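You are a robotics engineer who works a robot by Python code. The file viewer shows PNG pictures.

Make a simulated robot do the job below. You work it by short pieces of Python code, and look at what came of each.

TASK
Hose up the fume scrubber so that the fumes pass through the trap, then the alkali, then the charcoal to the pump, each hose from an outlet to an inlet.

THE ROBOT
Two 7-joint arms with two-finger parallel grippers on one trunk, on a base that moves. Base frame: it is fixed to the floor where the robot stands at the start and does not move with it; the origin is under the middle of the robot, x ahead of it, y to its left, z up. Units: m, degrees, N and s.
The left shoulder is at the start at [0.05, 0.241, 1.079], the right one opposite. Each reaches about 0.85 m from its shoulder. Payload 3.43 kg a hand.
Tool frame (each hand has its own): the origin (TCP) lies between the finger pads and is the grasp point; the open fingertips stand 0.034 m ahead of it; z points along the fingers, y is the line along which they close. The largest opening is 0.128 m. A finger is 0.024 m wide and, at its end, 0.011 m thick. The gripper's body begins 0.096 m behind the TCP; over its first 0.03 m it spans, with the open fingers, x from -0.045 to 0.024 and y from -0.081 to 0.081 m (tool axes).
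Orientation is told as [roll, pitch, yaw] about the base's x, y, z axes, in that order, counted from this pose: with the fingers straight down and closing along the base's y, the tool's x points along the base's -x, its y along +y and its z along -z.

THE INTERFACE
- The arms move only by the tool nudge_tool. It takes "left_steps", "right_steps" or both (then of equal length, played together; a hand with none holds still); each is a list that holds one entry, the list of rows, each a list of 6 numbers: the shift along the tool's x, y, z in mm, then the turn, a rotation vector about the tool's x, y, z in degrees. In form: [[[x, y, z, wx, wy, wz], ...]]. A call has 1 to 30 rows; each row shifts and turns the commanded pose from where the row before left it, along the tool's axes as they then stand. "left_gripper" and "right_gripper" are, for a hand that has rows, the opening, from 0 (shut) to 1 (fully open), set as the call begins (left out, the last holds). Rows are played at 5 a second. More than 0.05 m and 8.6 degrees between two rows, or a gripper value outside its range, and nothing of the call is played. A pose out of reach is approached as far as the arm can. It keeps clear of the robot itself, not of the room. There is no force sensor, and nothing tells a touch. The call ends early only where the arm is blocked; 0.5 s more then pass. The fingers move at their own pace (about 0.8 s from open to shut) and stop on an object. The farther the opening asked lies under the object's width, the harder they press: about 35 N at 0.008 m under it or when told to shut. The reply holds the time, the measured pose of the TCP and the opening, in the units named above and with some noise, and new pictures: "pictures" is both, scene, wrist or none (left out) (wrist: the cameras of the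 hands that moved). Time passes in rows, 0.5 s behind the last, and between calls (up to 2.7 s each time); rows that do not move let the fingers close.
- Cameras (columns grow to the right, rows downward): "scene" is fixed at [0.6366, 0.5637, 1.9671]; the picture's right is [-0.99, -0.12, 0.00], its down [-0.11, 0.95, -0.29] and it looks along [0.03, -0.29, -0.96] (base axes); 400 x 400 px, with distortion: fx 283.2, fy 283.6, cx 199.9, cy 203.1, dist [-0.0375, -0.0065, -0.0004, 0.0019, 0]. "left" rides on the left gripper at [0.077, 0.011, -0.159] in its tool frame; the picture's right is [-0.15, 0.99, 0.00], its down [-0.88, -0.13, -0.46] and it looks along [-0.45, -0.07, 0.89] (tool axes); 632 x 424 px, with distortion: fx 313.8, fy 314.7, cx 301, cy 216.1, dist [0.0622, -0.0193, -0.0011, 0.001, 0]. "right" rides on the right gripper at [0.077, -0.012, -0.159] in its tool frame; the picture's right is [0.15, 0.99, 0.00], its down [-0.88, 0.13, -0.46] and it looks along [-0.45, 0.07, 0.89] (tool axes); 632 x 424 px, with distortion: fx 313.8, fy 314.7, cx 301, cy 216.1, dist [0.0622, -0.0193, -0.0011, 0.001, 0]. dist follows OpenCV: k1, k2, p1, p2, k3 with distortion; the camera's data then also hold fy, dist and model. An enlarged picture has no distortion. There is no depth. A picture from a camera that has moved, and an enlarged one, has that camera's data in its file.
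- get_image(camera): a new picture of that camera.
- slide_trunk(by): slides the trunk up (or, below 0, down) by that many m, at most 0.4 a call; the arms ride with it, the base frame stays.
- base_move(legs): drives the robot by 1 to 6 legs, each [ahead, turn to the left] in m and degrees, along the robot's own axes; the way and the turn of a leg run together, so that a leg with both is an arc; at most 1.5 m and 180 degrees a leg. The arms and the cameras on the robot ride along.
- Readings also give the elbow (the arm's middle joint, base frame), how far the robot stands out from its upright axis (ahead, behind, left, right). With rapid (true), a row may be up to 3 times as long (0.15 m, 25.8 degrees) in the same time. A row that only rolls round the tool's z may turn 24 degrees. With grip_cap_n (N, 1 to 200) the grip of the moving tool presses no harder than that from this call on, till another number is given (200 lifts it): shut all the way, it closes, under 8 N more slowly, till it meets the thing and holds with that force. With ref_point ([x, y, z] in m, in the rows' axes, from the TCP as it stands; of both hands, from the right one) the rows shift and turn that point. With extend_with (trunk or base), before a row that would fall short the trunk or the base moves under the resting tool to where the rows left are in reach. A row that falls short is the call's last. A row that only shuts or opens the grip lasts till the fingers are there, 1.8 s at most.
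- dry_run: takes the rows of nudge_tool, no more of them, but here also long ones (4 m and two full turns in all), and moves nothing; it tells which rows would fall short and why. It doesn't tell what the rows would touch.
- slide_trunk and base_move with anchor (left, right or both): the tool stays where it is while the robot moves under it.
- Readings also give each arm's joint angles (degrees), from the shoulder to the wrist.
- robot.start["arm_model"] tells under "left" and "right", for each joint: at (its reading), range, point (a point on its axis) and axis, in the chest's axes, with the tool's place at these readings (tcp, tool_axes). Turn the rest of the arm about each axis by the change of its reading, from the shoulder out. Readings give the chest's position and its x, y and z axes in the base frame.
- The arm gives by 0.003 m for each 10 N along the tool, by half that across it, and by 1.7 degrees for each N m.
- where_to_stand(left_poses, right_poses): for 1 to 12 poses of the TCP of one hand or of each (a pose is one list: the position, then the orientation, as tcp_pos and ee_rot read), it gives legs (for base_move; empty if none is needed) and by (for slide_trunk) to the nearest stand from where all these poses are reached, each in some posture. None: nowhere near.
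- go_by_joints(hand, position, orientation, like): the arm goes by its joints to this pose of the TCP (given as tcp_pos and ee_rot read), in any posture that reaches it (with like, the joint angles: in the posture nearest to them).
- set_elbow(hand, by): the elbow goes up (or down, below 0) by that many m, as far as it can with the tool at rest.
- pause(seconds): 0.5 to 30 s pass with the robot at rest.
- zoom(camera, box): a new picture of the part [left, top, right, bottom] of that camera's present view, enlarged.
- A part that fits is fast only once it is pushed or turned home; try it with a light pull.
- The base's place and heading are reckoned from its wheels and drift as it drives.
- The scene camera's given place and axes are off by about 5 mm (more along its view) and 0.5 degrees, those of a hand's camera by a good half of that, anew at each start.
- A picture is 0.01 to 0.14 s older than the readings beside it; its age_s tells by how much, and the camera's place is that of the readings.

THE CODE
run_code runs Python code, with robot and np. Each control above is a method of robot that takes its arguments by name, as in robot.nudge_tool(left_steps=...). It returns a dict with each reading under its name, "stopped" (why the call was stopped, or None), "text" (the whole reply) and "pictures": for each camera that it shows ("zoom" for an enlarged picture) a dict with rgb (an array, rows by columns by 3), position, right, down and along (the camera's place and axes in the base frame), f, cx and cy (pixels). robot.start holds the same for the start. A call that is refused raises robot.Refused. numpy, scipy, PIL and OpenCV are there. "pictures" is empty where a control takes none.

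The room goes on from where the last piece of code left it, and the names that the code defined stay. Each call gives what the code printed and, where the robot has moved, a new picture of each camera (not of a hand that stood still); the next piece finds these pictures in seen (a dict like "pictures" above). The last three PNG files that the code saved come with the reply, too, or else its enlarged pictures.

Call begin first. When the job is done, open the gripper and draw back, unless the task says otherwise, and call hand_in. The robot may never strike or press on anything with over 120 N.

Request:
begin()

```text
The code runs in /workdir/runs/start0.
t: 0.0
left_tcp_pos: [0.422, 0.4122, 1.1962]
left_ee_rot: [0.0, 0.0, 0.1]
left_finger_gap: 0.1282
left_joint angles: [-20.4, 139.9, 36.2, 63.2, 131.2, -113.0, 7.1]
left_elbow: [0.1485, 0.4339, 1.3029]
right_tcp_pos: [0.303, 0.0238, 1.2177]
right_ee_rot: [0.0, 0.0, 0.1]
right_finger_gap: 0.1279
right_joint angles: [138.2, 2.8, -78.1, 69.3, -45.4, 115.2, -97.7]
right_elbow: [0.2576, -0.2342, 1.3131]
trunk travel left (down, up): [-0.25, 0.151]
robot x, y, heading: [0.0002, 0.0017, 0.1]
stands out: [0.466, 0.28, 0.503, 0.302]
chest position: [-0.0007, -0.0009, 1.0784]
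chest axes: [[1.0, 0.0, 0.0], [0.0, 1.0, 0.0], [0.0, 0.0, 1.0]]
at 0 s; pictures: scene, right, left
```

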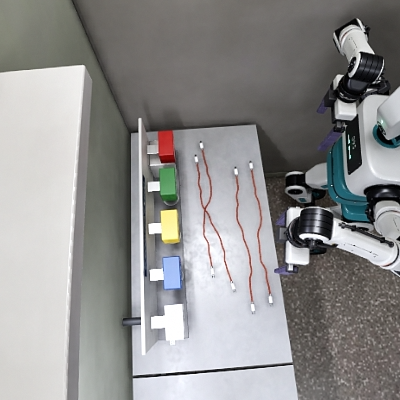

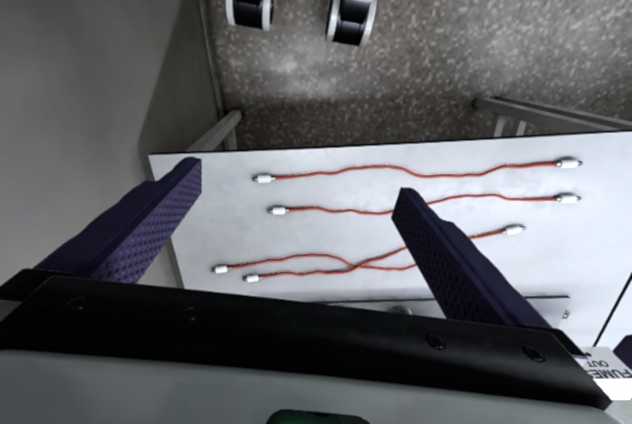

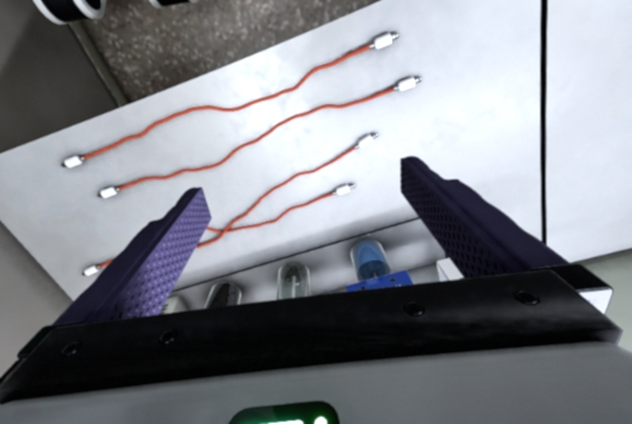

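```python
print(robot.start.keys())
print(robot.start['text'])
print(robot.start['arm_model'])
for k,v in robot.start['pictures'].items():
    print(k,{a:b for a,b in v.items() if a!='rgb'})
from PIL import Image
r=robot.zoom(camera='scene',box=[120,110,300,370])
print(r['text'])
Image.fromarray(r['pictures']['zoom']['rgb']).save('z1.png')
r=robot.zoom(camera='scene',box=[130,120,230,230])
Image.fromarray(r['pictures']['zoom']['rgb']).save('z2.png')
r=robot.zoom(camera='scene',box=[130,240,240,360])
Image.fromarray(r['pictures']['zoom']['rgb']).save('z3.png')
print({a:b for a,b in r['pictures']['zoom'].items() if a!='rgb'})
```

```text
dict_keys(['stopped', 'text', 't', 'left_tcp_pos', 'left_ee_rot', 'left_finger_gap', 'left_joint angles', 'left_elbow', 'right_tcp_pos', 'right_ee_rot', 'right_finger_gap', 'right_joint angles', 'right_elbow', 'trunk travel left (down, up)', 'robot x, y, heading', 'stands out', 'chest position', 'chest axes', 'pictures', 'arm_model'])
t: 0.0
left_tcp_pos: [0.422, 0.4122, 1.1962]
left_ee_rot: [0.0, 0.0, 0.1]
left_finger_gap: 0.1282
left_joint angles: [-20.4, 139.9, 36.2, 63.2, 131.2, -113.0, 7.1]
left_elbow: [0.1485, 0.4339, 1.3029]
right_tcp_pos: [0.303, 0.0238, 1.2177]
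right_ee_rot: [0.0, 0.0, 0.1]
right_finger_gap: 0.1279
right_joint angles: [138.2, 2.8, -78.1, 69.3, -45.4, 115.2, -97.7]
right_elbow: [0.2576, -0.2342, 1.3131]
trunk travel left (down, up): [-0.25, 0.151]
robot x, y, heading: [0.0002, 0.0017, 0.1]
stands out: [0.466, 0.28, 0.503, 0.302]
chest position: [-0.0007, -0.0009, 1.0784]
chest axes: [[1.0, 0.0, 0.0], [0.0, 1.0, 0.0], [0.0, 0.0, 1.0]]
{'left': {'at': [-20.39, 139.95, 36.25, 63.19, 131.21, -113.02, 7.11], 'range': [[-66.0, 170.0], [-23.0, 147.0], [-147.0, 147.0], [2.0, 144.0], [-164.0, 164.0], [-115.0, 115.0], [-172.0, 172.0]], 'point': [[0.05, 0.1768, 0.0], [0.05, 0.2412, 0.0], [0.0748, 0.301, 0.0667], [0.1505, 0.4316, 0.2239], [0.2349, 0.4362, 0.2736], [0.4212, 0.413, 0.3534], [0.4212, 0.413, 0.2984]], 'axis': [[0.0, -1.0, 0.0], [0.9373, 0.0, -0.3485], [-0.2667, -0.6435, -0.7175], [0.3734, 0.6173, -0.6925], [-0.9133, 0.1137, -0.3911], [-0.1235, -0.9923, 0.0001], [-0.0001, 0.0001, 1.0]], 'slides': [False, False, False, False, False, False, False], 'tcp': [0.4212, 0.413, 0.1174], 'tool_axes': [[-1.0, -0.0003, -0.0001], [-0.0003, 1.0, -0.0001], [0.0001, -0.0001, -1.0]]}, 'right': {'at': [138.18, 2.82, -78.07, 69.3, -45.44, 115.16, -97.72], 'range': [[-66.0, 170.0], [-23.0, 147.0], [-147.0, 147.0], [2.0, 144.0], [-164.0, 164.0], [-115.0, 115.0], [-172.0, 172.0]], 'point': [[0.05, -0.1767, 0.0], [0.05, -0.2411, 0.0], [0.1119, -0.2457, 0.0692], [0.254, -0.2368, 0.2342], [0.279, -0.1586, 0.2878], [0.3037, 0.0244, 0.3746], [0.3037, 0.0244, 0.3196]], 'axis': [[0.0, -1.0, 0.0], [0.7452, 0.0, -0.6668], [0.666, -0.0491, 0.7443], [-0.7359, -0.2065, 0.6448], [0.1213, 0.8968, 0.4255], [-0.991, 0.1339, 0.0001], [-0.0001, 0.0004, -1.0]], 'slides': [False, False, False, False, False, False, False], 'tcp': [0.3037, 0.0245, 0.1386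], 'tool_axes': [[-1.0, -0.0004, 0.0001], [-0.0004, 1.0, 0.0004], [-0.0001, 0.0004, -1.0]]}}
scene {'position': array([0.6366, 0.5637, 1.9671]), 'right': array([-0.9933, -0.1155,  0.    ]), 'down': array([-0.1104,  0.9492, -0.2948]), 'along': array([ 0.034 , -0.2928, -0.9556]), 'f': 283.2, 'cx': 199.9, 'cy': 203.1, 'fy': 283.6, 'dist': array([-0.0375, -0.0065, -0.0004,  0.0019,  0.    ]), 'model': 'radial', 'age_s': 0.118}
right {'position': array([0.2252, 0.0131, 1.3772]), 'right': array([-1.476e-01,  9.891e-01,  5.000e-04]), 'down': array([0.8804, 0.1312, 0.4557]), 'along': array([ 0.4507,  0.0677, -0.8901]), 'f': 313.8, 'cx': 301.0, 'cy': 216.1, 'fy': 314.7, 'dist': array([ 0.0622, -0.0193, -0.0011,  0.001 ,  0.    ]), 'model': 'radial', 'age_s': 0.095}
left {'position': array([0.3427, 0.4251, 1.3559]), 'right': array([ 1.454e-01,  9.894e-01, -8.000e-04]), 'down': array([ 0.8808, -0.1291,  0.4556]), 'along': array([ 0.4506, -0.0669, -0.8902]), 'f': 313.8, 'cx': 301.0, 'cy': 216.1, 'fy': 314.7, 'dist': array([ 0.0622, -0.0193, -0.0011,  0.001 ,  0.    ]), 'model': 'radial', 'age_s': 0.109}
1.52 times; it has an f, cx and cy of its own
{'position': array([0.6366, 0.5637, 1.9671]), 'right': array([-0.9933, -0.1155,  0.    ]), 'down': array([-0.1104,  0.9492, -0.2948]), 'along': array([ 0.034 , -0.2928, -0.9556]), 'f': 925.2, 'cx': 250.2, 'cy': -120.6, 'age_s': 0.118}
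at 0 s; pictures: z1.png, z2.png, z3.png
```

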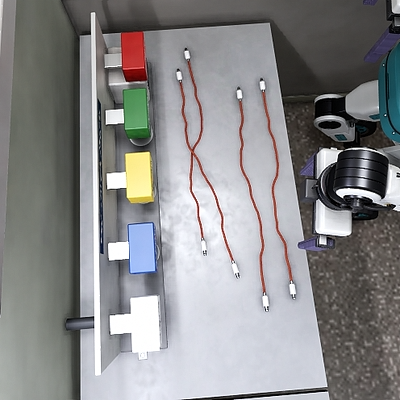

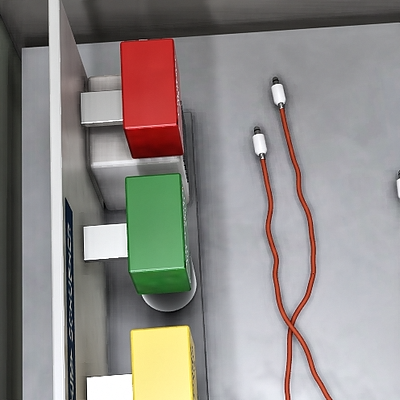

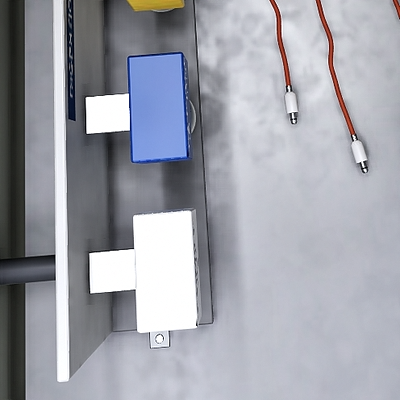

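```python
import numpy as np, cv2
from scipy.spatial.transform import Rotation as Rot
from PIL import Image, ImageDraw
np.set_printoptions(precision=4,suppress=True,linewidth=160)
R0=np.diag([-1.,1,-1])
def RfromE(e): return Rot.from_euler('xyz',e,degrees=True).as_matrix()@R0
def EfromR(R): return Rot.from_matrix(R@R0).as_euler('xyz',degrees=True)
def ray(pic,u,v):
    f=pic['f'];fy=pic.get('fy',f)
    if 'dist' in pic and pic['dist'] is not None:
        K=np.array([[f,0,pic['cx']],[0,fy,pic['cy']],[0,0,1]])
        x,y=cv2.undistortPoints(np.array([[[u,v]]],float),K,np.array(pic['dist'],float))[0,0]
    else:
        x=(u-pic['cx'])/f;y=(v-pic['cy'])/fy
    d=x*np.array(pic['right'])+y*np.array(pic['down'])+np.array(pic['along'])
    return np.array(pic['position']),d/np.linalg.norm(d)
def proj(pic,P):
    P=np.atleast_2d(P)-np.array(pic['position'])
    c=np.stack([P@pic['right'],P@pic['down'],P@pic['along']],1)
    f=pic['f'];fy=pic.get('fy',f)
    K=np.array([[f,0,pic['cx']],[0,fy,pic['cy']],[0,0,1]])
    d=np.array(pic.get('dist',np.zeros(5)),float)
    return cv2.projectPoints(c,np.zeros(3),np.zeros(3),K,d)[0][:,0]
def tri(obs):
    A=np.zeros((3,3));b=np.zeros(3);rs=[]
    for pic,u,v in obs:
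        o,d=ray(pic,u,v);M=np.eye(3)-np.outer(d,d);A+=M;b+=M@o;rs.append((o,M))
    P=np.linalg.solve(A,b)
    return P,np.array([np.linalg.norm(M@(P-o)) for o,M in rs])
def onplane(pic,u,v,ax,val):
    o,d=ray(pic,u,v);return o+d*(val-o[ax])/d[ax]
S=robot.start['pictures']
for nm,s,l,r in [('A1',(251,165),(72,161),(263,179)),('A2',(270,299),(384,40),(569,162)),('B1',(236,171),(109,191),(278,210)),('B2',(253,307),(407,83),(568,199)),('C1',(201,145),(92,270),(220,269)),('C2',(233,286),(366,142),(514,230))]:
    print(nm,tri([(S['scene'],*s),(S['left'],*l),(S['right'],*r)]))
```

```text
A1 (array([ 0.4637, -0.0277,  0.7607]), array([0.0092, 0.0064, 0.0032]))
A2 (array([0.3461, 0.5647, 0.7552]), array([0.0029, 0.0028, 0.0035]))
B1 (array([0.5316, 0.0109, 0.7578]), array([0.0079, 0.0055, 0.0028]))
B2 (array([0.4166, 0.6019, 0.7598]), array([0.002 , 0.0029, 0.0011]))
C1 (array([ 0.7092, -0.1069,  0.7578]), array([0.01  , 0.0058, 0.0051]))
C2 (array([0.5044, 0.5286, 0.7603]), array([0.003 , 0.0045, 0.0019]))
at 0 s; pictures: none, as the robot has not moved
```

```python
ST={'last':robot.start}
def upd(r):
    if 'left_tcp_pos' in r or 'right_tcp_pos' in r:
        d=dict(ST['last']);d.update(r);ST['last']=d
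    return r
def pose(h):
    r=ST['last'];return np.array(r[h+'_tcp_pos'],float),RfromE(r[h+'_ee_rot'])
def rows_to(p0,Ra,p1,Rb,step=0.04,astep=7.5,n=None):
    rv=Rot.from_matrix(Ra.T@Rb).as_rotvec()
    if n is None: n=max(1,int(np.ceil(max(np.linalg.norm(p1-p0)/step,np.degrees(np.linalg.norm(rv))/astep))))
    rows=[];Rc=Ra.copy()
    for i in range(n):
        d=Rc.T@(p1-p0)/n*1000
        rows.append([float(x) for x in list(d)+list(np.degrees(rv)/n)])
        Rc=Rc@Rot.from_rotvec(rv/n).as_matrix()
    return rows
def brief(r,h):
    print(h,'t',r.get('t'),'pos',r[h+'_tcp_pos'],'rot',r[h+'_ee_rot'],'gap',r[h+'_finger_gap'],'J',r[h+'_joint angles'],'stopped:',r['stopped'])
def play(h,rows,grip=None,pics=None,verbose=True,**kw):
    for i in range(0,len(rows),30):
        a={h+'_steps':[rows[i:i+30]]}
        if grip is not None: a[h+'_gripper']=float(grip)
        if pics and i+30>=len(rows): a['pictures']=pics
        r=upd(robot.nudge_tool(**a,**kw))
        if r['stopped']: break
    if verbose or r['stopped']: brief(r,h)
    return r
def move(h,p=None,R=None,grip=None,step=0.04,astep=7.5,pics=None,verbose=True,**kw):
    p0,Ra=pose(h)
    p=p0 if p is None else np.array(p,float)
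    if R is None: R=Ra
    R=np.array(R,float)
    if R.shape==(3,): R=RfromE(R)
    return play(h,rows_to(p0,Ra,p,R,step,astep),grip,pics,verbose,**kw)
def dry(h,wps,start=None):
    p0,Ra=pose(h) if start is None else start
    rows=[]
    for p,R in wps:
        R=np.array(R,float)
        if R.shape==(3,): R=RfromE(R)
        p=np.array(p,float)
        rows+=rows_to(p0,Ra,p,R,n=1);p0,Ra=p,R
    r=robot.dry_run(**{h+'_steps':[rows]});print(r['text']);return r
def save(pic,name,scale=1,rot=False):
    im=Image.fromarray(pic['rgb'])
    if scale!=1: im=im.resize((int(im.width*scale),int(im.height*scale)),Image.BICUBIC)
    if rot: im=im.rotate(180)
    im.save(name)
def img(c): return robot.get_image(camera=c)['pictures'][c]
def zoom(c,box): return robot.zoom(camera=c,box=[int(b) for b in box])['pictures']['zoom']
dry('left',[([0.45,0.38,1.08],[0,-60,7])])
dry('right',[([0.48,0.0,1.08],[0,-60,7])])
```

```text
every row is in reach
every row is in reach
at 0 s; pictures: scene
```

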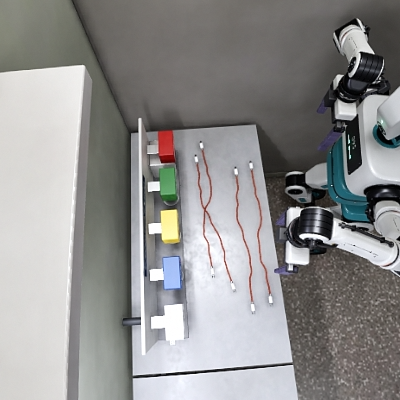

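```python
r=move('left',[0.45,0.40,1.08],[0,-60,7])
r=move('right',[0.48,0.0,1.08],[0,-60,7])
print(r['text'])
```

```text
left t 2.3 pos [0.4508, 0.4014, 1.0801] rot [0.0, -60.3, 6.9] gap 0.1282 J [13.1, 72.9, 26.2, 135.9, 61.2, -87.2, 40.7] stopped: None
right t 3.7 pos [0.3685, 0.0166, 1.1673] rot [0.9, -21.8, 2.1] gap 0.1279 J [142.1, 11.2, -89.0, 90.4, -59.7, 94.6, -100.9] stopped: stopped in row 5 (right hand): the arm was blocked; the commanded pose is now the measured one
t: 3.7
left_tcp_pos: [0.4507, 0.4019, 1.0797]
left_ee_rot: [0.1, -60.1, 7.1]
left_finger_gap: 0.1282
left_joint angles: [13.1, 73.2, 26.1, 135.8, 61.4, -87.2, 40.8]
left_elbow: [0.0863, 0.539, 1.0011]
right_tcp_pos: [0.3685, 0.0166, 1.1673]
right_ee_rot: [0.9, -21.8, 2.1]
right_finger_gap: 0.1279
right_joint angles: [142.1, 11.2, -89.0, 90.4, -59.7, 94.6, -100.9]
right_elbow: [0.2387, -0.2846, 1.319]
right joints allow a turn about the tool's z of: [290.0, -80.0]
trunk travel left (down, up): [-0.25, 0.151]
robot x, y, heading: [0.0002, 0.0017, 0.1]
stands out: [0.493, 0.28, 0.611, 0.334]
chest position: [-0.0009, -0.0006, 1.0786]
chest axes: [[1.0, 0.0, 0.0003], [0.0, 1.0, -0.0004], [-0.0003, 0.0004, 1.0]]
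stopped in row 5 (right hand): the arm was blocked; the commanded pose is now the measured one
at 4 s; pictures: scene, right, left
```

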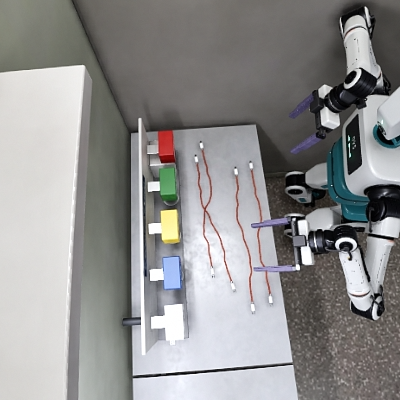

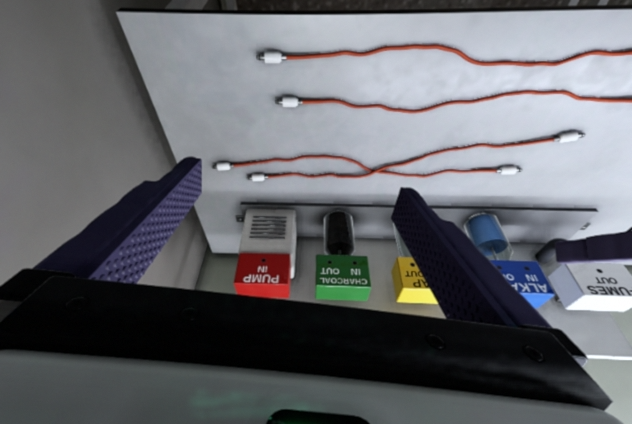

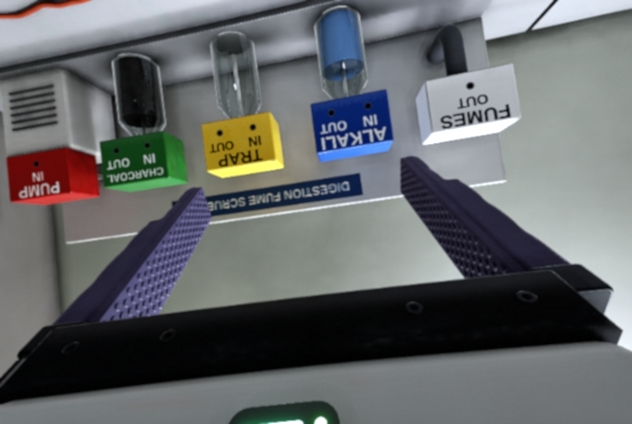

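```python
sc=seen['scene']
for uv in [(256,125),(131,132),(293,365),(133,376)]: print(uv,onplane(sc,*uv,2,0.75))
for uv in [(265,178),(284,176),(320,170)]: print('floor',uv,onplane(sc,*uv,2,0.0))
L1=seen['left'];R1=seen['right']
z=zoom('left',[300,50,540,210]);save(z,'z1.png',1.3,True);ZL1=z
z=zoom('left',[0,80,300,240]);save(z,'z2.png',1.3,True);ZL2=z
z=zoom('scene',[250,0,400,200]);save(z,'z3.png',1.5)
```

```text
(256, 125) [ 0.4518 -0.2411  0.75  ]
(131, 132) [ 1.0579 -0.132   0.75  ]
(293, 365) [0.2461 0.8016 0.75  ]
(133, 376) [0.8562 0.9115 0.75  ]
floor (265, 178) [ 0.2456 -0.2902  0.    ]
floor (284, 176) [ 0.1043 -0.3231  0.    ]
floor (320, 170) [-0.1673 -0.4047  0.    ]
at 4 s; pictures: z1.png, z2.png, z3.png
```

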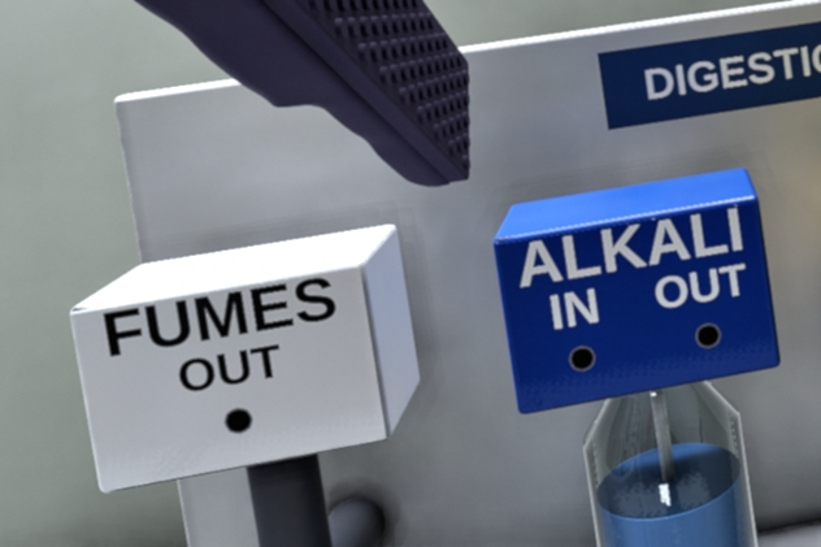

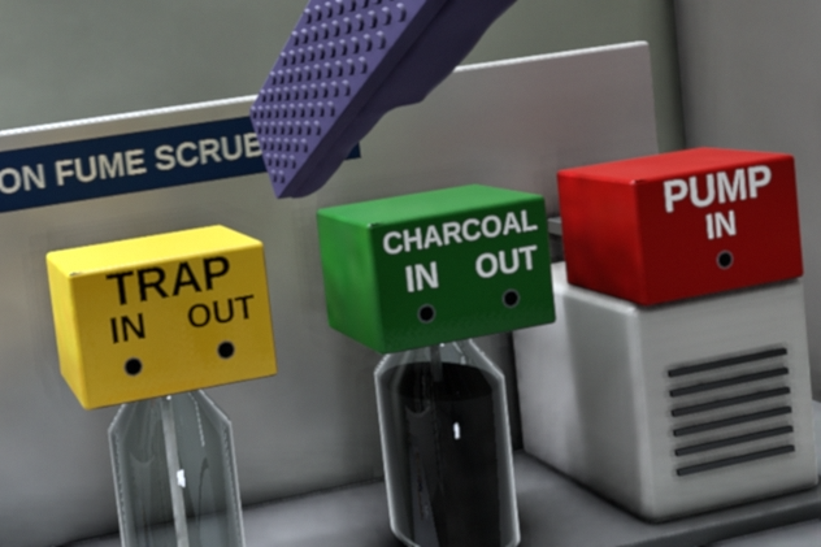

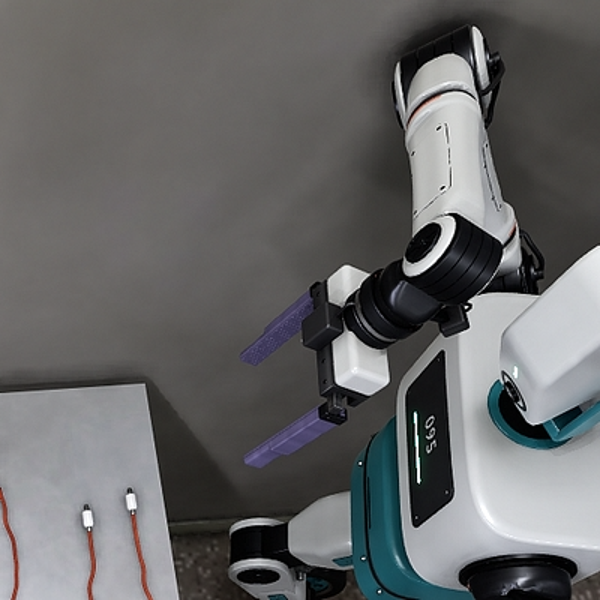

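```python
r=move('right',[0.303,0.0238,1.2177],[0,0,0.1],step=0.015,astep=4)
print(r['right_elbow'],r['stands out'])
def unrot(pic,u,v,s=1.3):
    H,W=pic['rgb'].shape[:2]
    Ws,Hs=int(W*s),int(H*s)
    return (Ws-1-u+0.5)/s-0.5,(Hs-1-v+0.5)/s-0.5
pts={'F_out':(ZL1,238,420),'A_in':(ZL1,581,358),'A_out':(ZL1,708,335),'T_in':(ZL2,133,366),'T_out':(ZL2,226,349),'C_in':(ZL2,427,313),'C_out':(ZL2,511,298),'P_in':(ZL2,725,259)}
rp={'F_out':(599,270),'A_out':(499,263),'A_in':(525,264),'T_out':(409,261),'C_in':(353,261),'C_out':(331,261),'P_in':(263,260)}
for k in rp:
    p,u,v=pts[k]
    print(k,tri([(p,*unrot(p,u,v)),(R1,*rp[k])]))
```

```text
right t 5.4 pos [0.3029, 0.0224, 1.2175] rot [0.0, 0.3, 0.3] gap 0.1279 J [144.4, 3.9, -87.8, 69.6, -38.1, 111.0, -103.2] stopped: None
[0.2291, -0.2408, 1.3328] [0.494, 0.28, 0.611, 0.302]
F_out (array([0.6756, 0.6543, 0.9269]), array([0.0021, 0.0021]))
A_out (array([0.7055, 0.4719, 0.9257]), array([0.0055, 0.0055]))
A_in (array([0.6988, 0.523 , 0.9241]), array([0.0058, 0.0058]))
T_out (array([0.7491, 0.3056, 0.9213]), array([0.006, 0.006]))
C_in (array([0.7696, 0.1909, 0.9242]), array([0.0036, 0.0036]))
C_out (array([0.773 , 0.144 , 0.9277]), array([0.0021, 0.0021]))
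P_in (array([0.8049, 0.0049, 0.9264]), array([0.0019, 0.0019]))
at 5 s; pictures: scene, right
```

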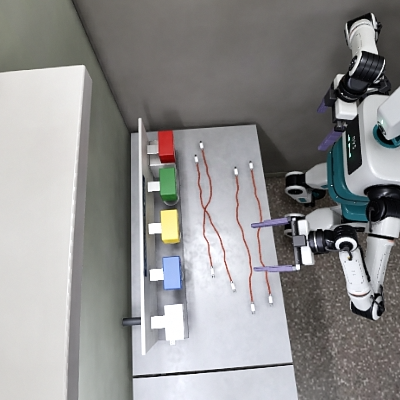

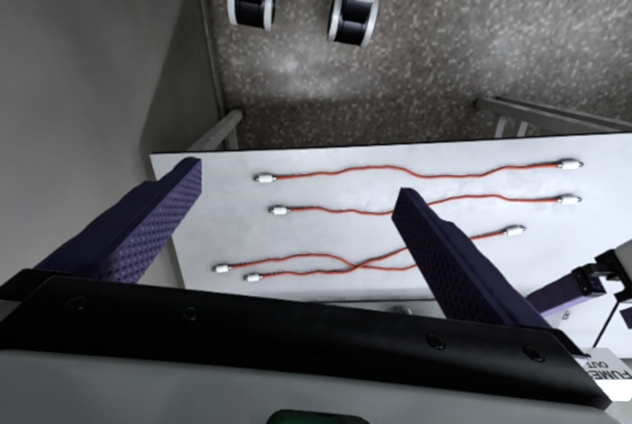

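```python
rr=seen['right']
a=np.radians(11.3);Tm=np.array([[np.cos(a),np.sin(a),0],[-np.sin(a),np.cos(a),0],[0,0,1]])
z=zoom('right',[120,0,420,200]);save(z,'z1.png',1.3);ZR=z
for uv in [(207,5),(213,50),(222,110)]: print('floor/wall',Tm@onplane(rr,*uv,2,0))
print('leg foot',Tm@onplane(rr,238,115,2,0), Tm@onplane(rr,482,102,2,0))
print('table corner',Tm@onplane(rr,151,154,2,0.75),Tm@onplane(rr,630,132,2,0.75))
print('wheels',onplane(rr,250,25,2,0.08),onplane(rr,350,42,2,0.08))
z=zoom('scene',[270,130,400,290]);save(z,'z2.png',1.5)
z=zoom('scene',[240,280,280,320]);save(z,'z3.png',1.5)
```

```text
floor/wall [ 0.0544 -0.3649  0.    ]
floor/wall [ 0.1937 -0.3692  0.    ]
floor/wall [ 0.4097 -0.3714  0.    ]
leg foot [ 0.4319 -0.3078  0.    ] [0.4338 0.6952 0.    ]
table corner [ 0.3863 -0.3435  0.75  ] [0.3906 0.5848 0.75  ]
wheels [ 0.1637 -0.1785  0.08  ] [0.1605 0.1782 0.08  ]
at 5 s; pictures: z1.png, z2.png, z3.png
```

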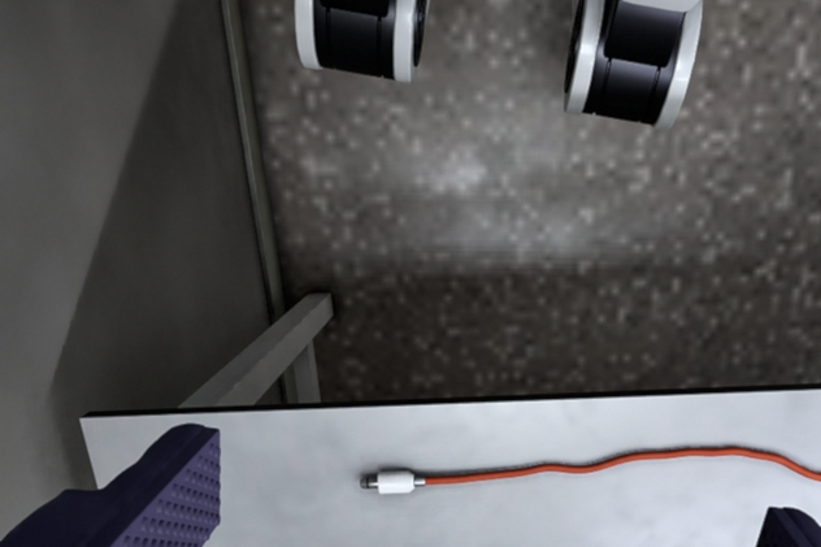

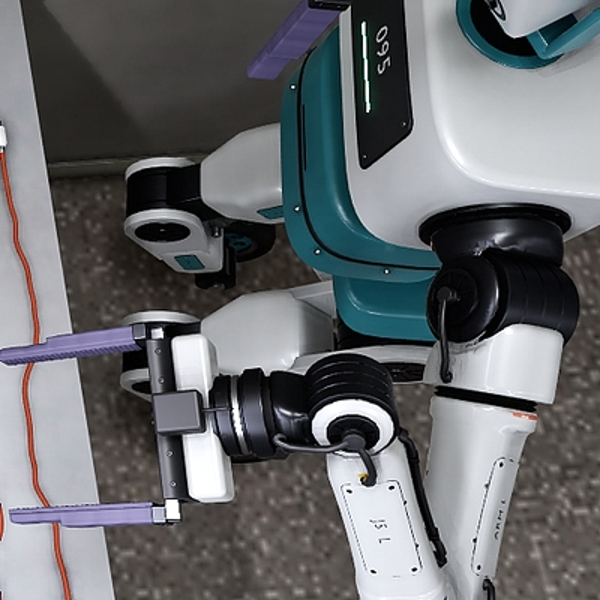

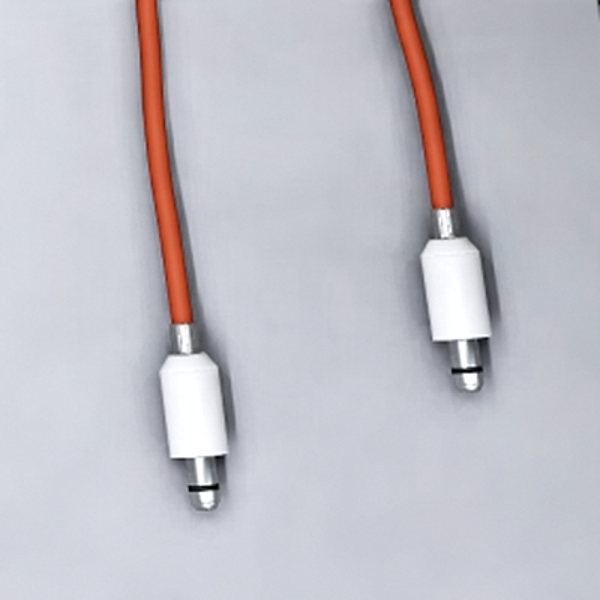

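```python
r=upd(robot.base_move(legs=[[0,12.0],[0.08,0]]));print(r['text'])
```

```text
t: 7.5
left_tcp_pos: [0.4343, 0.5025, 1.0787]
left_ee_rot: [0.1, -60.1, 18.9]
left_finger_gap: 0.1282
left_joint angles: [13.2, 73.2, 26.0, 135.8, 61.4, -87.2, 40.9]
left_elbow: [0.0501, 0.5608, 1.0024]
right_tcp_pos: [0.3692, 0.1027, 1.2165]
right_ee_rot: [-0.1, 0.3, 12.4]
right_finger_gap: 0.1279
right_joint angles: [144.3, 3.7, -87.7, 69.4, -38.2, 111.0, -103.2]
right_elbow: [0.3552, -0.1727, 1.3325]
trunk travel left (down, up): [-0.25, 0.151]
robot x, y, heading: [0.081, 0.0175, 11.5]
stands out: [0.494, 0.28, 0.611, 0.301]
chest position: [0.0785, 0.0162, 1.0783]
chest axes: [[0.978, 0.2085, -0.0002], [-0.2085, 0.978, 0.0], [0.0002, 0.0001, 1.0]]
at 7 s; pictures: scene, right, left
```

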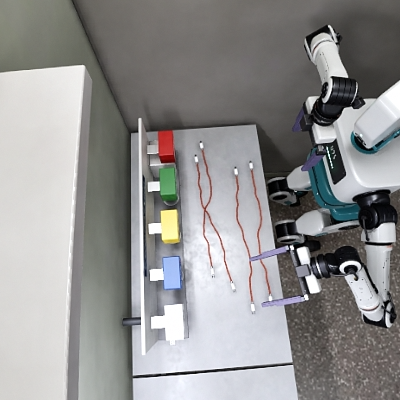

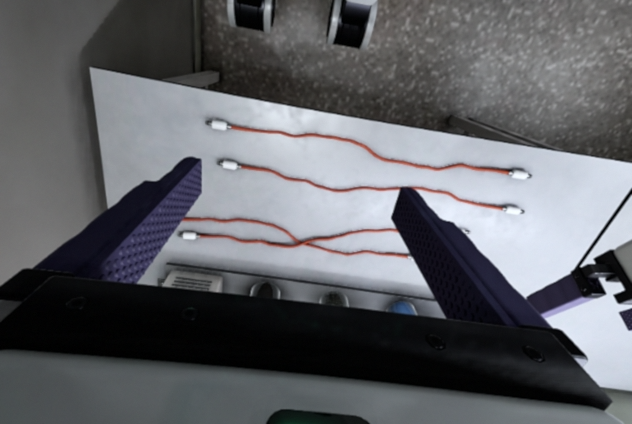

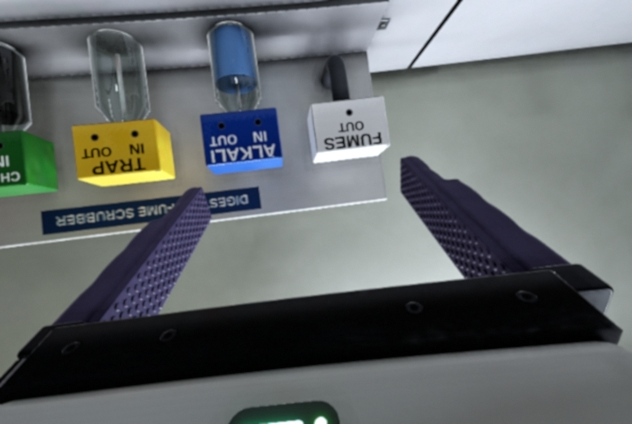

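```python
YAW=11.3
def W(x,y,z): return Tm.T@np.array([x,y,z],float)
def TT(p): return Tm@np.array(p,float)
p0,Ra=pose('right')
for i in range(8):
    r=play('right',[[0,0,-30,0,0,0]],verbose=False)
    e=TT(r['right_elbow']);print(i,TT(r['right_tcp_pos']),e,r['stands out'],r['right_joint angles'])
    if e[1]<-0.265 or r['stopped']: break
```

```text
0 [0.3814 0.0264 1.2484] [ 0.3004 -0.2234  1.3425] [0.494, 0.28, 0.611, 0.294] [147.4, 1.0, -89.1, 60.9, -36.3, 115.6, -106.9]
1 [0.3829 0.0283 1.2778] [ 0.2333 -0.1869  1.3686] [0.494, 0.28, 0.611, 0.297] [162.6, -6.2, -118.1, 50.3, -13.5, 115.5, -124.9]
2 [0.3814 0.0262 1.2862] [ 0.2157 -0.181   1.3721] [0.493, 0.28, 0.611, 0.298] [166.0, -7.9, -125.7, 49.1, -7.4, 115.3, -129.1]
3 [0.3812 0.0255 1.2891] [ 0.2035 -0.1698  1.3725] [0.494, 0.28, 0.611, 0.3] [169.1, -10.0, -133.4, 48.9, -1.1, 114.8, -133.3]
4 [0.3824 0.0251 1.29  ] [ 0.2018 -0.1714  1.3731] [0.494, 0.28, 0.611, 0.3] [169.1, -10.0, -133.3, 48.8, -1.2, 115.0, -133.3]
5 [0.3794 0.0246 1.3007] [ 0.2011 -0.1728  1.3729] [0.494, 0.28, 0.611, 0.3] [169.9, -9.6, -132.8, 47.3, -2.0, 115.2, -133.3]
6 [0.3803 0.0247 1.303 ] [ 0.2011 -0.1728  1.3729] [0.494, 0.28, 0.611, 0.3] [169.8, -9.7, -132.8, 46.9, -2.1, 115.5, -133.3]
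7 [0.3789 0.0243 1.304 ] [ 0.1953 -0.1762  1.3746] [0.493, 0.28, 0.611, 0.299] [170.3, -9.3, -132.7, 47.7, -2.1, 114.7, -133.3]
at 13 s; pictures: scene, right
```

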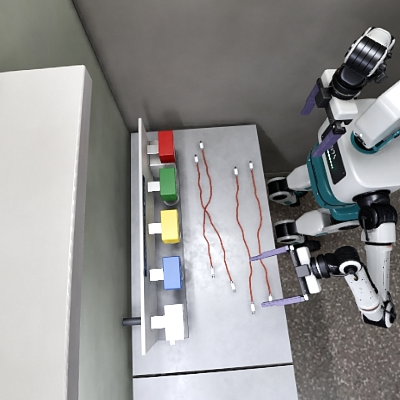

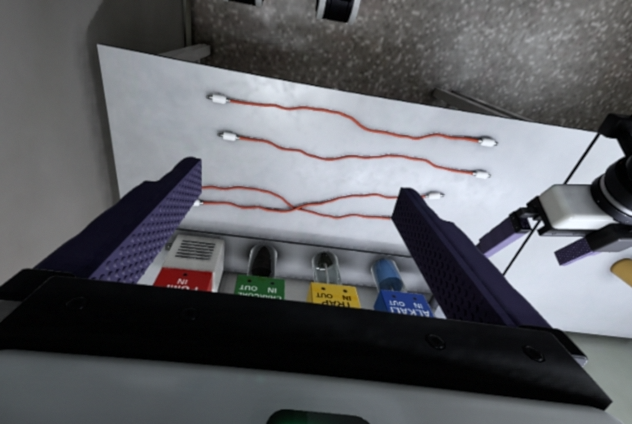

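```python
def safe_right(p,e,step=0.02,astep=4):
    p0,Ra=pose('right');rows=rows_to(p0,Ra,np.array(p),RfromE(e),step,astep)
    for i,row in enumerate(rows):
        r=play('right',[row],verbose=False)
        el=TT(r['right_elbow']);print(i,TT(r['right_tcp_pos']),r['right_ee_rot'],el,r['right_joint angles'])
        if el[1]<-0.255 or r['stopped']: print('halt');break
safe_right(W(0.53,-0.03,1.37),[0,-32,YAW+5])
```

```text
0 [0.3956 0.0183 1.311 ] [2.1, -6.7, 12.7] [ 0.2041 -0.178   1.3715] [168.3, -8.5, -129.7, 45.1, -8.1, 114.8, -134.0]
1 [0.412  0.0115 1.3188] [2.2, -9.8, 13.0] [ 0.2164 -0.1832  1.3726] [166.6, -7.4, -127.0, 43.6, -13.7, 114.0, -135.0]
2 [0.4289 0.0063 1.3264] [1.8, -12.7, 13.5] [ 0.2244 -0.1822  1.3676] [164.6, -7.1, -124.1, 40.6, -19.7, 114.2, -136.5]
3 [0.4461 0.001  1.333 ] [1.4, -16.3, 14.0] [ 0.2316 -0.1873  1.3669] [163.1, -6.4, -121.0, 39.4, -25.9, 113.1, -137.7]
4 [ 0.4635 -0.0057  1.3412] [1.5, -19.2, 14.5] [ 0.2359 -0.1884  1.3715] [162.4, -6.3, -121.4, 37.6, -28.5, 111.8, -140.5]
5 [ 0.48   -0.0116  1.3469] [1.1, -22.1, 14.7] [ 0.2372 -0.1856  1.3649] [161.6, -6.6, -122.0, 35.6, -31.1, 110.5, -142.9]
6 [ 0.4971 -0.0177  1.3546] [0.6, -25.6, 15.4] [ 0.2442 -0.1927  1.3628] [160.2, -5.4, -118.2, 35.2, -37.7, 108.9, -144.1]
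7 [ 0.5135 -0.0241  1.3628] [0.1, -28.6, 16.1] [ 0.2471 -0.1902  1.3611] [159.3, -5.7, -118.7, 33.1, -40.0, 107.1, -146.9]
8 [ 0.5317 -0.0278  1.3689] [0.1, -31.5, 16.2] [ 0.2519 -0.1904  1.3608] [158.7, -5.5, -119.2, 32.2, -42.0, 104.8, -148.6]
at 18 s; pictures: scene, right
```

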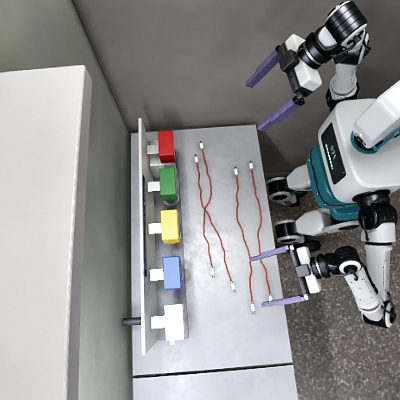

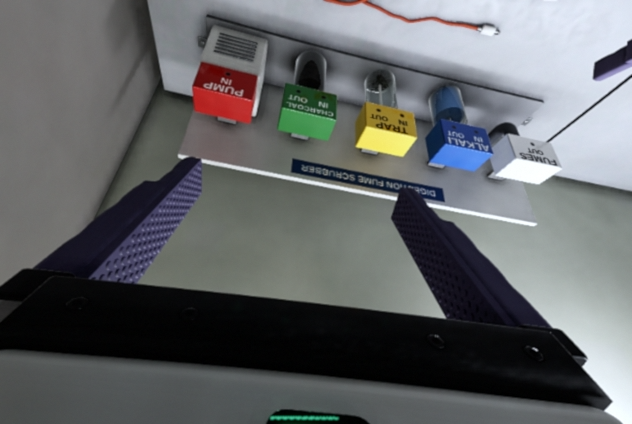

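```python
def tcp_for(P,e,q=(0,0,0.027)): return np.array(P)-RfromE(e)@np.array(q)
for th in (15,25,35):
    print('--- tilt',th)
    for nm,P,yaw in [('F',W(0.78,0.509,0.925),YAW),('P',W(0.78,-0.153,0.925),YAW),('A2',W(0.45,0.486,0.758),YAW+90),('A1',W(0.45,-0.118,0.758),YAW-90),('C1',W(0.675,-0.244,0.758),YAW-90),('D2',W(0.68,0.35,0.758),YAW+90)]:
        e=[0,-th,yaw];print(nm,end=' ');dry('left',[(tcp_for(P,e),e)])
```

```text
--- tilt 15
F left hand would fall short: row 1 (row 1: joint 1, 2 at its end (1 is at the shoulder); short by 0.035 m and 5.0 degrees; no clear posture reaches the last pose from here; it does with the base 0.1 m ahead and 0.0 to the left; it does with the tool turned by [24.0, -17.0, 6.0] degrees about the base axes; with extend_with the robot looks for a place from which the rows are in reach)
P left hand would fall short: row 1 (row 1: the arm would meet the robot's body; short by 0.113 m and 8.0 degrees; no clear posture reaches the last pose from here; it does with the base 0.3 m ahead and 0.0 to the left; with extend_with the robot looks for a place from which the rows are in reach)
A2 every row is in reach
A1 left hand would fall short: row 1 (row 1: joint 4 at its end (1 is at the shoulder); short by 0.452 m and 79.0 degrees; another posture of the arm reaches the last pose; with extend_with the robot looks for a place from which the rows are in reach)
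C1 left hand would fall short: row 1 (row 1: the arm would meet the robot's body; short by 0.095 m and 14.0 degrees; no clear posture reaches the last pose from here; with extend_with the robot looks for a place from which the rows are in reach)
D2 every row is in reach
--- tilt 25
F every row is in reach
P left hand would fall short: row 1 (row 1: the arm would meet the robot's body; short by 0.087 m and 5.0 degrees; no clear posture reaches the last pose from here; it does with the base 0.2 m ahead and 0.0 to the left; with extend_with the robot looks for a place from which the rows are in reach)
A2 every row is in reach
A1 left hand would fall short: row 1 (row 1: joint 4 at its end (1 is at the shoulder); short by 0.473 m and 81.0 degrees; another posture of the arm reaches the last pose; with extend_with the robot looks for a place from which the rows are in reach)
C1 left hand would fall short: row 1 (row 1: the arm would meet the robot's body; short by 0.071 m and 10.0 degrees; no clear posture reaches the last pose from here; it does with the base 0.2 m ahead and 0.0 to the left; with extend_with the robot looks for a place from which the rows are in reach)
D2 every row is in reach
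--- tilt 35
F every row is in reach
P left hand would fall short: row 1 (row 1: the arm would meet the robot's body; short by 0.066 m and 3.0 degrees; no clear posture reaches the last pose from here; it does with the base 0.2 m ahead and 0.0 to the left; it does with the tool turned by [-13.0, -24.0, -12.0] degrees about the base axes; with extend_with the robot looks for a place from which the rows are in reach)
A2 every row is in reach
A1 left hand would fall short: row 1 (row 1: joint 4 at its end (1 is at the shoulder); short by 0.482 m and 81.0 degrees; another posture of the arm reaches the last pose; with extend_with the robot looks for a place from which the rows are in reach)
C1 left hand would fall short: row 1 (row 1: the arm is stretched; short by 0.05 m and 7.0 degrees; no clear posture reaches the last pose from here; it does with the base 0.1 m ahead and 0.0 to the left and the trunk moved by -0.15; with extend_with the robot looks for a place from which the rows are in reach)
D2 every row is in reach
at 18 s; pictures: scene
```

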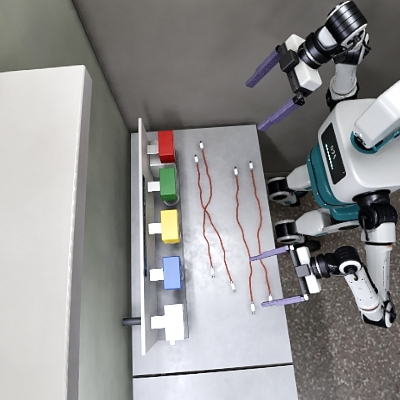

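```python
B=np.array([0.081,0.0175,0])
def emu(P,e,phi):
    Rz=Rot.from_euler('z',phi,degrees=True).as_matrix()
    return Rz@(np.array(P)-B)+B,[e[0],e[1],e[2]+phi]
for phi,th in ((20,25),(28,25),(28,35)):
    print('--- phi',phi,'tilt',th)
    for nm,P,yaw in [('F',W(0.78,0.509,0.925),YAW),('P',W(0.78,-0.153,0.925),YAW),('A2',W(0.45,0.486,0.758),YAW+90),('A1',W(0.45,-0.118,0.758),YAW-90),('C1',W(0.675,-0.244,0.758),YAW-90),('D2',W(0.68,0.35,0.758),YAW+90)]:
        e=[0,-th,yaw];print(nm,end=' ')
        dry('left',[emu(W(0.62,0.25,1.0),[0,-th,YAW],phi),emu(tcp_for(P,e)+[0,0,0.1],e,phi),emu(tcp_for(P,e),e,phi)])
z=zoom('scene',[190,190,230,230]);save(z,'z1.png',1.2)
```

```text
--- phi 20 tilt 25
F every row is in reach
P left hand would fall short: row 2 (row 2: the arm is stretched; short by 0.007 m and 0.0 degrees; another posture of the arm reaches the last pose; with extend_with the robot looks for a place from which the rows are in reach)
A2 every row is in reach
A1 every row is in reach
C1 every row is in reach
D2 every row is in reach
--- phi 28 tilt 25
F every row is in reach
P left hand would fall short: row 2, 3 (row 2: joint 1, 2 at its end (1 is at the shoulder); short by 0.103 m and 0.0 degrees; another posture of the arm reaches the last pose; with extend_with the robot looks for a place from which the rows are in reach)
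A2 left hand would fall short: row 2 (row 2: joint 1, 6 at its end (1 is at the shoulder); short by 0.11 m and 33.0 degrees; another posture of the arm reaches the last pose; with extend_with the robot looks for a place from which the rows are in reach)
A1 every row is in reach
C1 left hand would fall short: row 2, 3 (row 2: joint 1, 2 at its end (1 is at the shoulder); short by 0.084 m and 15.0 degrees; another posture of the arm reaches the last pose; with extend_with the robot looks for a place from which the rows are in reach)
D2 every row is in reach
--- phi 28 tilt 35
F every row is in reach
P left hand would fall short: row 2, 3 (row 2: joint 1, 2 at its end (1 is at the shoulder); short by 0.086 m and 0.0 degrees; another posture of the arm reaches the last pose; with extend_with the robot looks for a place from which the rows are in reach)
A2 left hand would fall short: row 2, 3 (row 2: joint 4, 6 at its end (1 is at the shoulder); short by 0.166 m and 49.0 degrees; another posture of the arm reaches the last pose; with extend_with the robot looks for a place from which the rows are in reach)
A1 left hand would fall short: row 2 (row 2: joint 4 at its end (1 is at the shoulder); short by 0.274 m and 60.0 degrees; another posture of the arm reaches the last pose; with extend_with the robot looks for a place from which the rows are in reach)
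C1 every row is in reach
D2 every row is in reach
at 18 s; pictures: scene, z1.png
```

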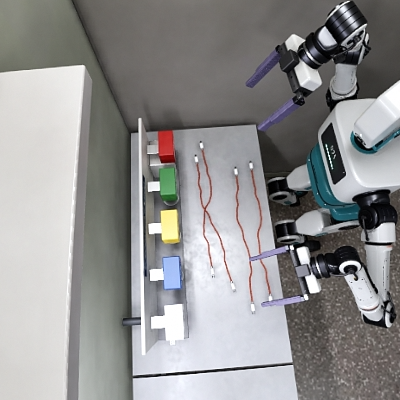

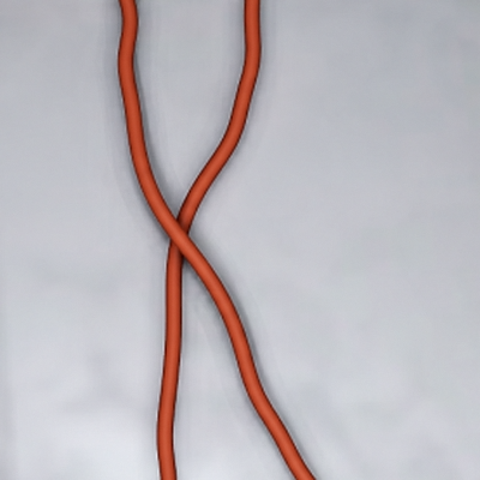

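```python
P,e=tri([(S['scene'],297,186),(S['right'],250,12)]);print('right knee at start',P,e)
for z in (0.45,0.5,0.55,0.6,0.65):
    print(z,onplane(S['right'],350,44,2,z),onplane(S['right'],250,28,2,z),onplane(S['scene'],285,186,2,z))
z=zoom('scene',[255,160,345,270]);save(z,'z1.png',1.5)
```

```text
right knee at start [ 0.1371 -0.1205  0.3594] [0.0226 0.0226]
0.45 [0.1892 0.1346 0.45  ] [ 0.1926 -0.1206  0.45  ] [ 0.2187 -0.059   0.45  ]
0.5 [0.1911 0.128  0.5   ] [ 0.1943 -0.1134  0.5   ] [ 0.2324 -0.0385  0.5   ]
0.55 [0.1931 0.1215 0.55  ] [ 0.1961 -0.1062  0.55  ] [ 0.2462 -0.0179  0.55  ]
0.6 [0.195  0.1149 0.6   ] [ 0.1979 -0.099   0.6   ] [0.26   0.0026 0.6   ]
0.65 [0.1969 0.1084 0.65  ] [ 0.1996 -0.0918  0.65  ] [0.2738 0.0231 0.65  ]
at 18 s; pictures: z1.png
```

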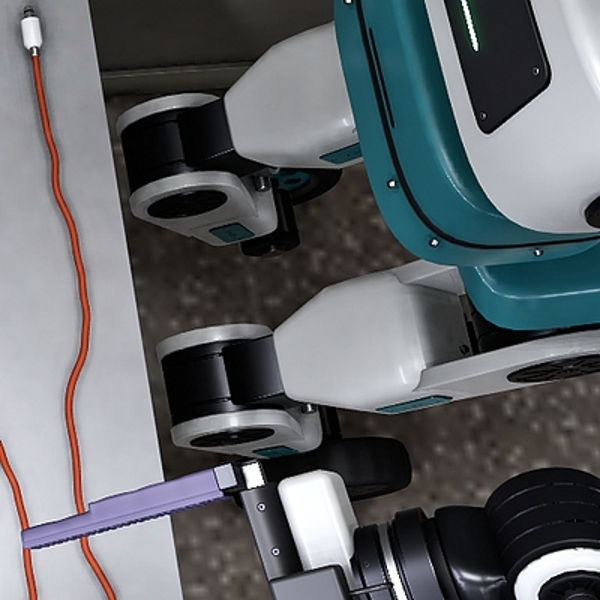

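```python
r=upd(robot.base_move(legs=[[0,-21.0]]));print(r['text']);print(TT(r['right_elbow']),TT(r['right_tcp_pos']),TT(r['left_tcp_pos']))
```

```text
t: 20.1
left_tcp_pos: [0.5851, 0.3404, 1.0794]
left_ee_rot: [0.0, -60.2, -2.3]
left_finger_gap: 0.1282
left_joint angles: [13.1, 73.0, 26.1, 135.9, 61.4, -87.3, 40.8]
left_elbow: [0.2513, 0.5352, 1.005]
right_tcp_pos: [0.5168, -0.0903, 1.3689]
right_ee_rot: [-0.4, -31.7, -4.8]
right_finger_gap: 0.1279
right_joint angles: [158.8, -5.7, -119.2, 32.1, -42.2, 104.8, -148.7]
right_elbow: [0.217, -0.2024, 1.3587]
trunk travel left (down, up): [-0.25, 0.151]
robot x, y, heading: [0.0809, 0.0154, -9.1]
stands out: [0.493, 0.28, 0.611, 0.296]
chest position: [0.0776, 0.016, 1.0788]
chest axes: [[0.9871, -0.16, 0.0001], [0.16, 0.9871, -0.0003], [0.0, 0.0003, 1.0]]
[ 0.1731 -0.241   1.3587] [ 0.4891 -0.1898  1.3689] [0.6405 0.2192 1.0794]
at 20 s; pictures: scene, right, left
```

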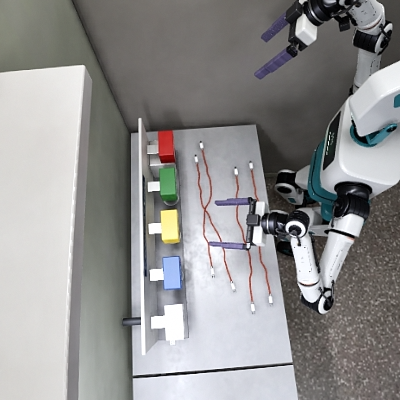

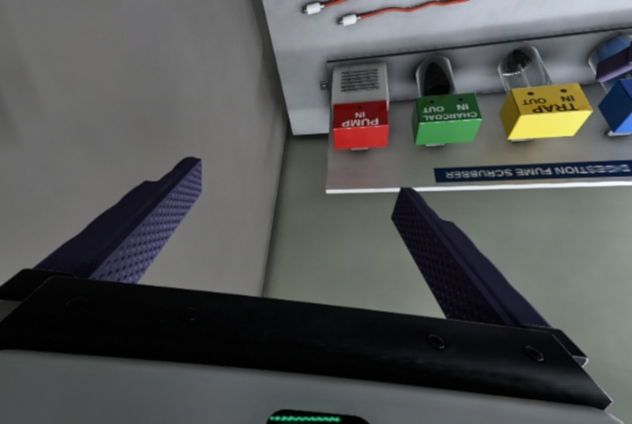

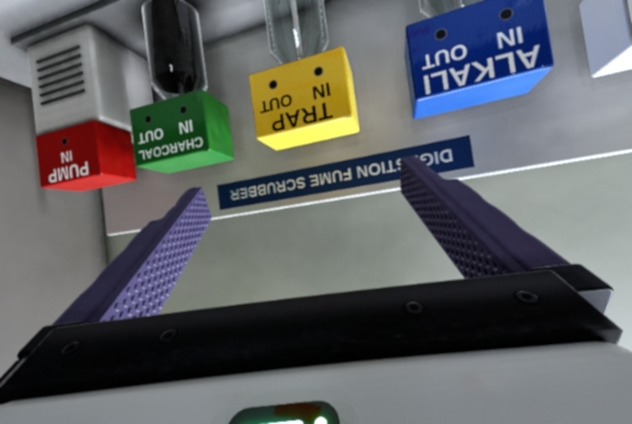

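```python
PORT={k:W(0.79,y,0.925) for k,y in dict(F_out=0.509,A_in=0.376,A_out=0.325,T_in=0.203,T_out=0.153,C_in=0.036,C_out=-0.012,P_in=-0.153).items()}
def zoom_at(c,uv,half=35):
    Wd,H=(400,400) if c=='scene' else (632,424)
    hw=half*Wd/H
    u=np.clip(uv[0],hw,Wd-hw);v=np.clip(uv[1],half,H-half)
    return zoom(c,[round(u-hw),round(v-half),round(u+hw),round(v+half)])
def find_hole(z,P,tol=0.012):
    uv=proj(z,P)[0];dist=np.linalg.norm(P-z['position']);s=z['f']/dist
    g=cv2.GaussianBlur(z['rgb'].astype(np.float32).max(2),(0,0),1.0)
    R=int(s*(tol+0.008));x0,y0=int(uv[0]),int(uv[1])
    if x0<0 or y0<0 or x0>=g.shape[1] or y0>=g.shape[0]: return None
    sub=g[max(0,y0-R):y0+R,max(0,x0-R):x0+R]
    lo=np.percentile(sub,0.7);bg=np.median(sub)
    m=(g<lo+0.3*(bg-lo)).astype(np.uint8)
    n,lab,st,cen=cv2.connectedComponentsWithStats(m)
    best=None
    for i in range(1,n):
        A=st[i,4];d=np.linalg.norm(cen[i]-uv)
        if d>tol*s or A<0.2*np.pi*(0.004*s)**2 or A>2.5*np.pi*(0.004*s)**2: continue
        if st[i,0]==0 or st[i,1]==0 or st[i,0]+st[i,2]>=g.shape[1] or st[i,1]+st[i,3]>=g.shape[0]: continue
        ys,xs=np.nonzero(lab==i);C=np.cov(np.stack([xs,ys]));ell=4*np.pi*np.sqrt(np.linalg.det(C))
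        if A/ell<0.93: continue
        if best is None or d<best[0]: best=(d,cen[i],4*np.sqrt(np.linalg.eigvalsh(C))/s)
    return best
OBS=[];VIEW=[]
def survey(c='left',tol=0.012,keys=None):
    base=img(c);tiles=[];vi=len(VIEW);poses=[]
    for k,P in PORT.items():
        if keys and k not in keys: continue
        if (P-base['position'])@base['along']<0.05: continue
        u,v=proj(base,P)[0]
        if not(15<u<617 and 12<v<280): continue
        if np.degrees(np.arccos((P-base['position'])@base['along']/np.linalg.norm(P-base['position'])))>50: continue
        z=zoom_at(c,(u,v));b=find_hole(z,P,tol)
        im=z['rgb'].copy()
        if b is not None:
            cv2.circle(im,tuple(int(x) for x in b[1]),3,(0,255,255),-1)
            OBS.append(dict(k=k,view=vi,cam=c,pic={a:w for a,w in z.items() if a!='rgb'},uv=b[1]))
            print(k,'off px %.1f'%b[0],'dia',b[2]*1000,TT(onplane_t(z,*b[1],0,0.79)))
        tiles.append(cv2.resize(im,(316,212)))
    VIEW.append(dict(base=base,cam=c))
    return tiles
def onplane_t(pic,u,v,ax,val):
    o,d=ray(pic,u,v);return o+d*(val-TT(o)[ax])/TT(d)[ax]
def sheet(tiles,name,cols=4):
    tiles=list(tiles)
    while len(tiles)%cols: tiles.append(np.zeros_like(tiles[0]))
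    Image.fromarray(np.vstack([np.hstack(tiles[i:i+cols]) for i in range(0,len(tiles),cols)])).save(name)
t=survey();sheet(t,'z1.png')
a_=zoom('left',[200,20,380,140]);b_=zoom('left',[200,20,380,140])
for q in (a_,b_): print({a:w for a,w in q.items() if a!='rgb'})
```

```text
A_out off px 30.2 dia [ 9.8257 11.9989] [0.79   0.3277 0.929 ]
T_in off px 53.2 dia [ 8.8418 10.2914] [0.79   0.2118 0.9292]
T_out off px 43.3 dia [8.5969 9.9947] [0.79   0.1606 0.9293]
C_in off px 38.7 dia [7.5881 9.3981] [0.79   0.0442 0.9294]
C_out off px 26.5 dia [7.4797 9.5893] [ 0.79   -0.0071  0.9295]
P_in off px 31.0 dia [ 7.7104 10.6298] [ 0.79   -0.1447  0.9298]
{'position': array([0.4102, 0.3597, 1.0923]), 'right': array([0.1107, 0.9857, 0.1267]), 'down': array([ 0.0389, -0.1316,  0.9905]), 'along': array([ 0.9931, -0.1047, -0.0529]), 'f': 1111.5, 'cx': 354.5, 'cy': 682.4, 'age_s': 0.114}
{'position': array([0.4102, 0.3597, 1.0923]), 'right': array([0.1107, 0.9857, 0.1267]), 'down': array([ 0.0389, -0.1316,  0.9905]), 'along': array([ 0.9931, -0.1047, -0.0529]), 'f': 1111.5, 'cx': 354.5, 'cy': 682.4, 'age_s': 0.114}
at 20 s; pictures: z1.png
```

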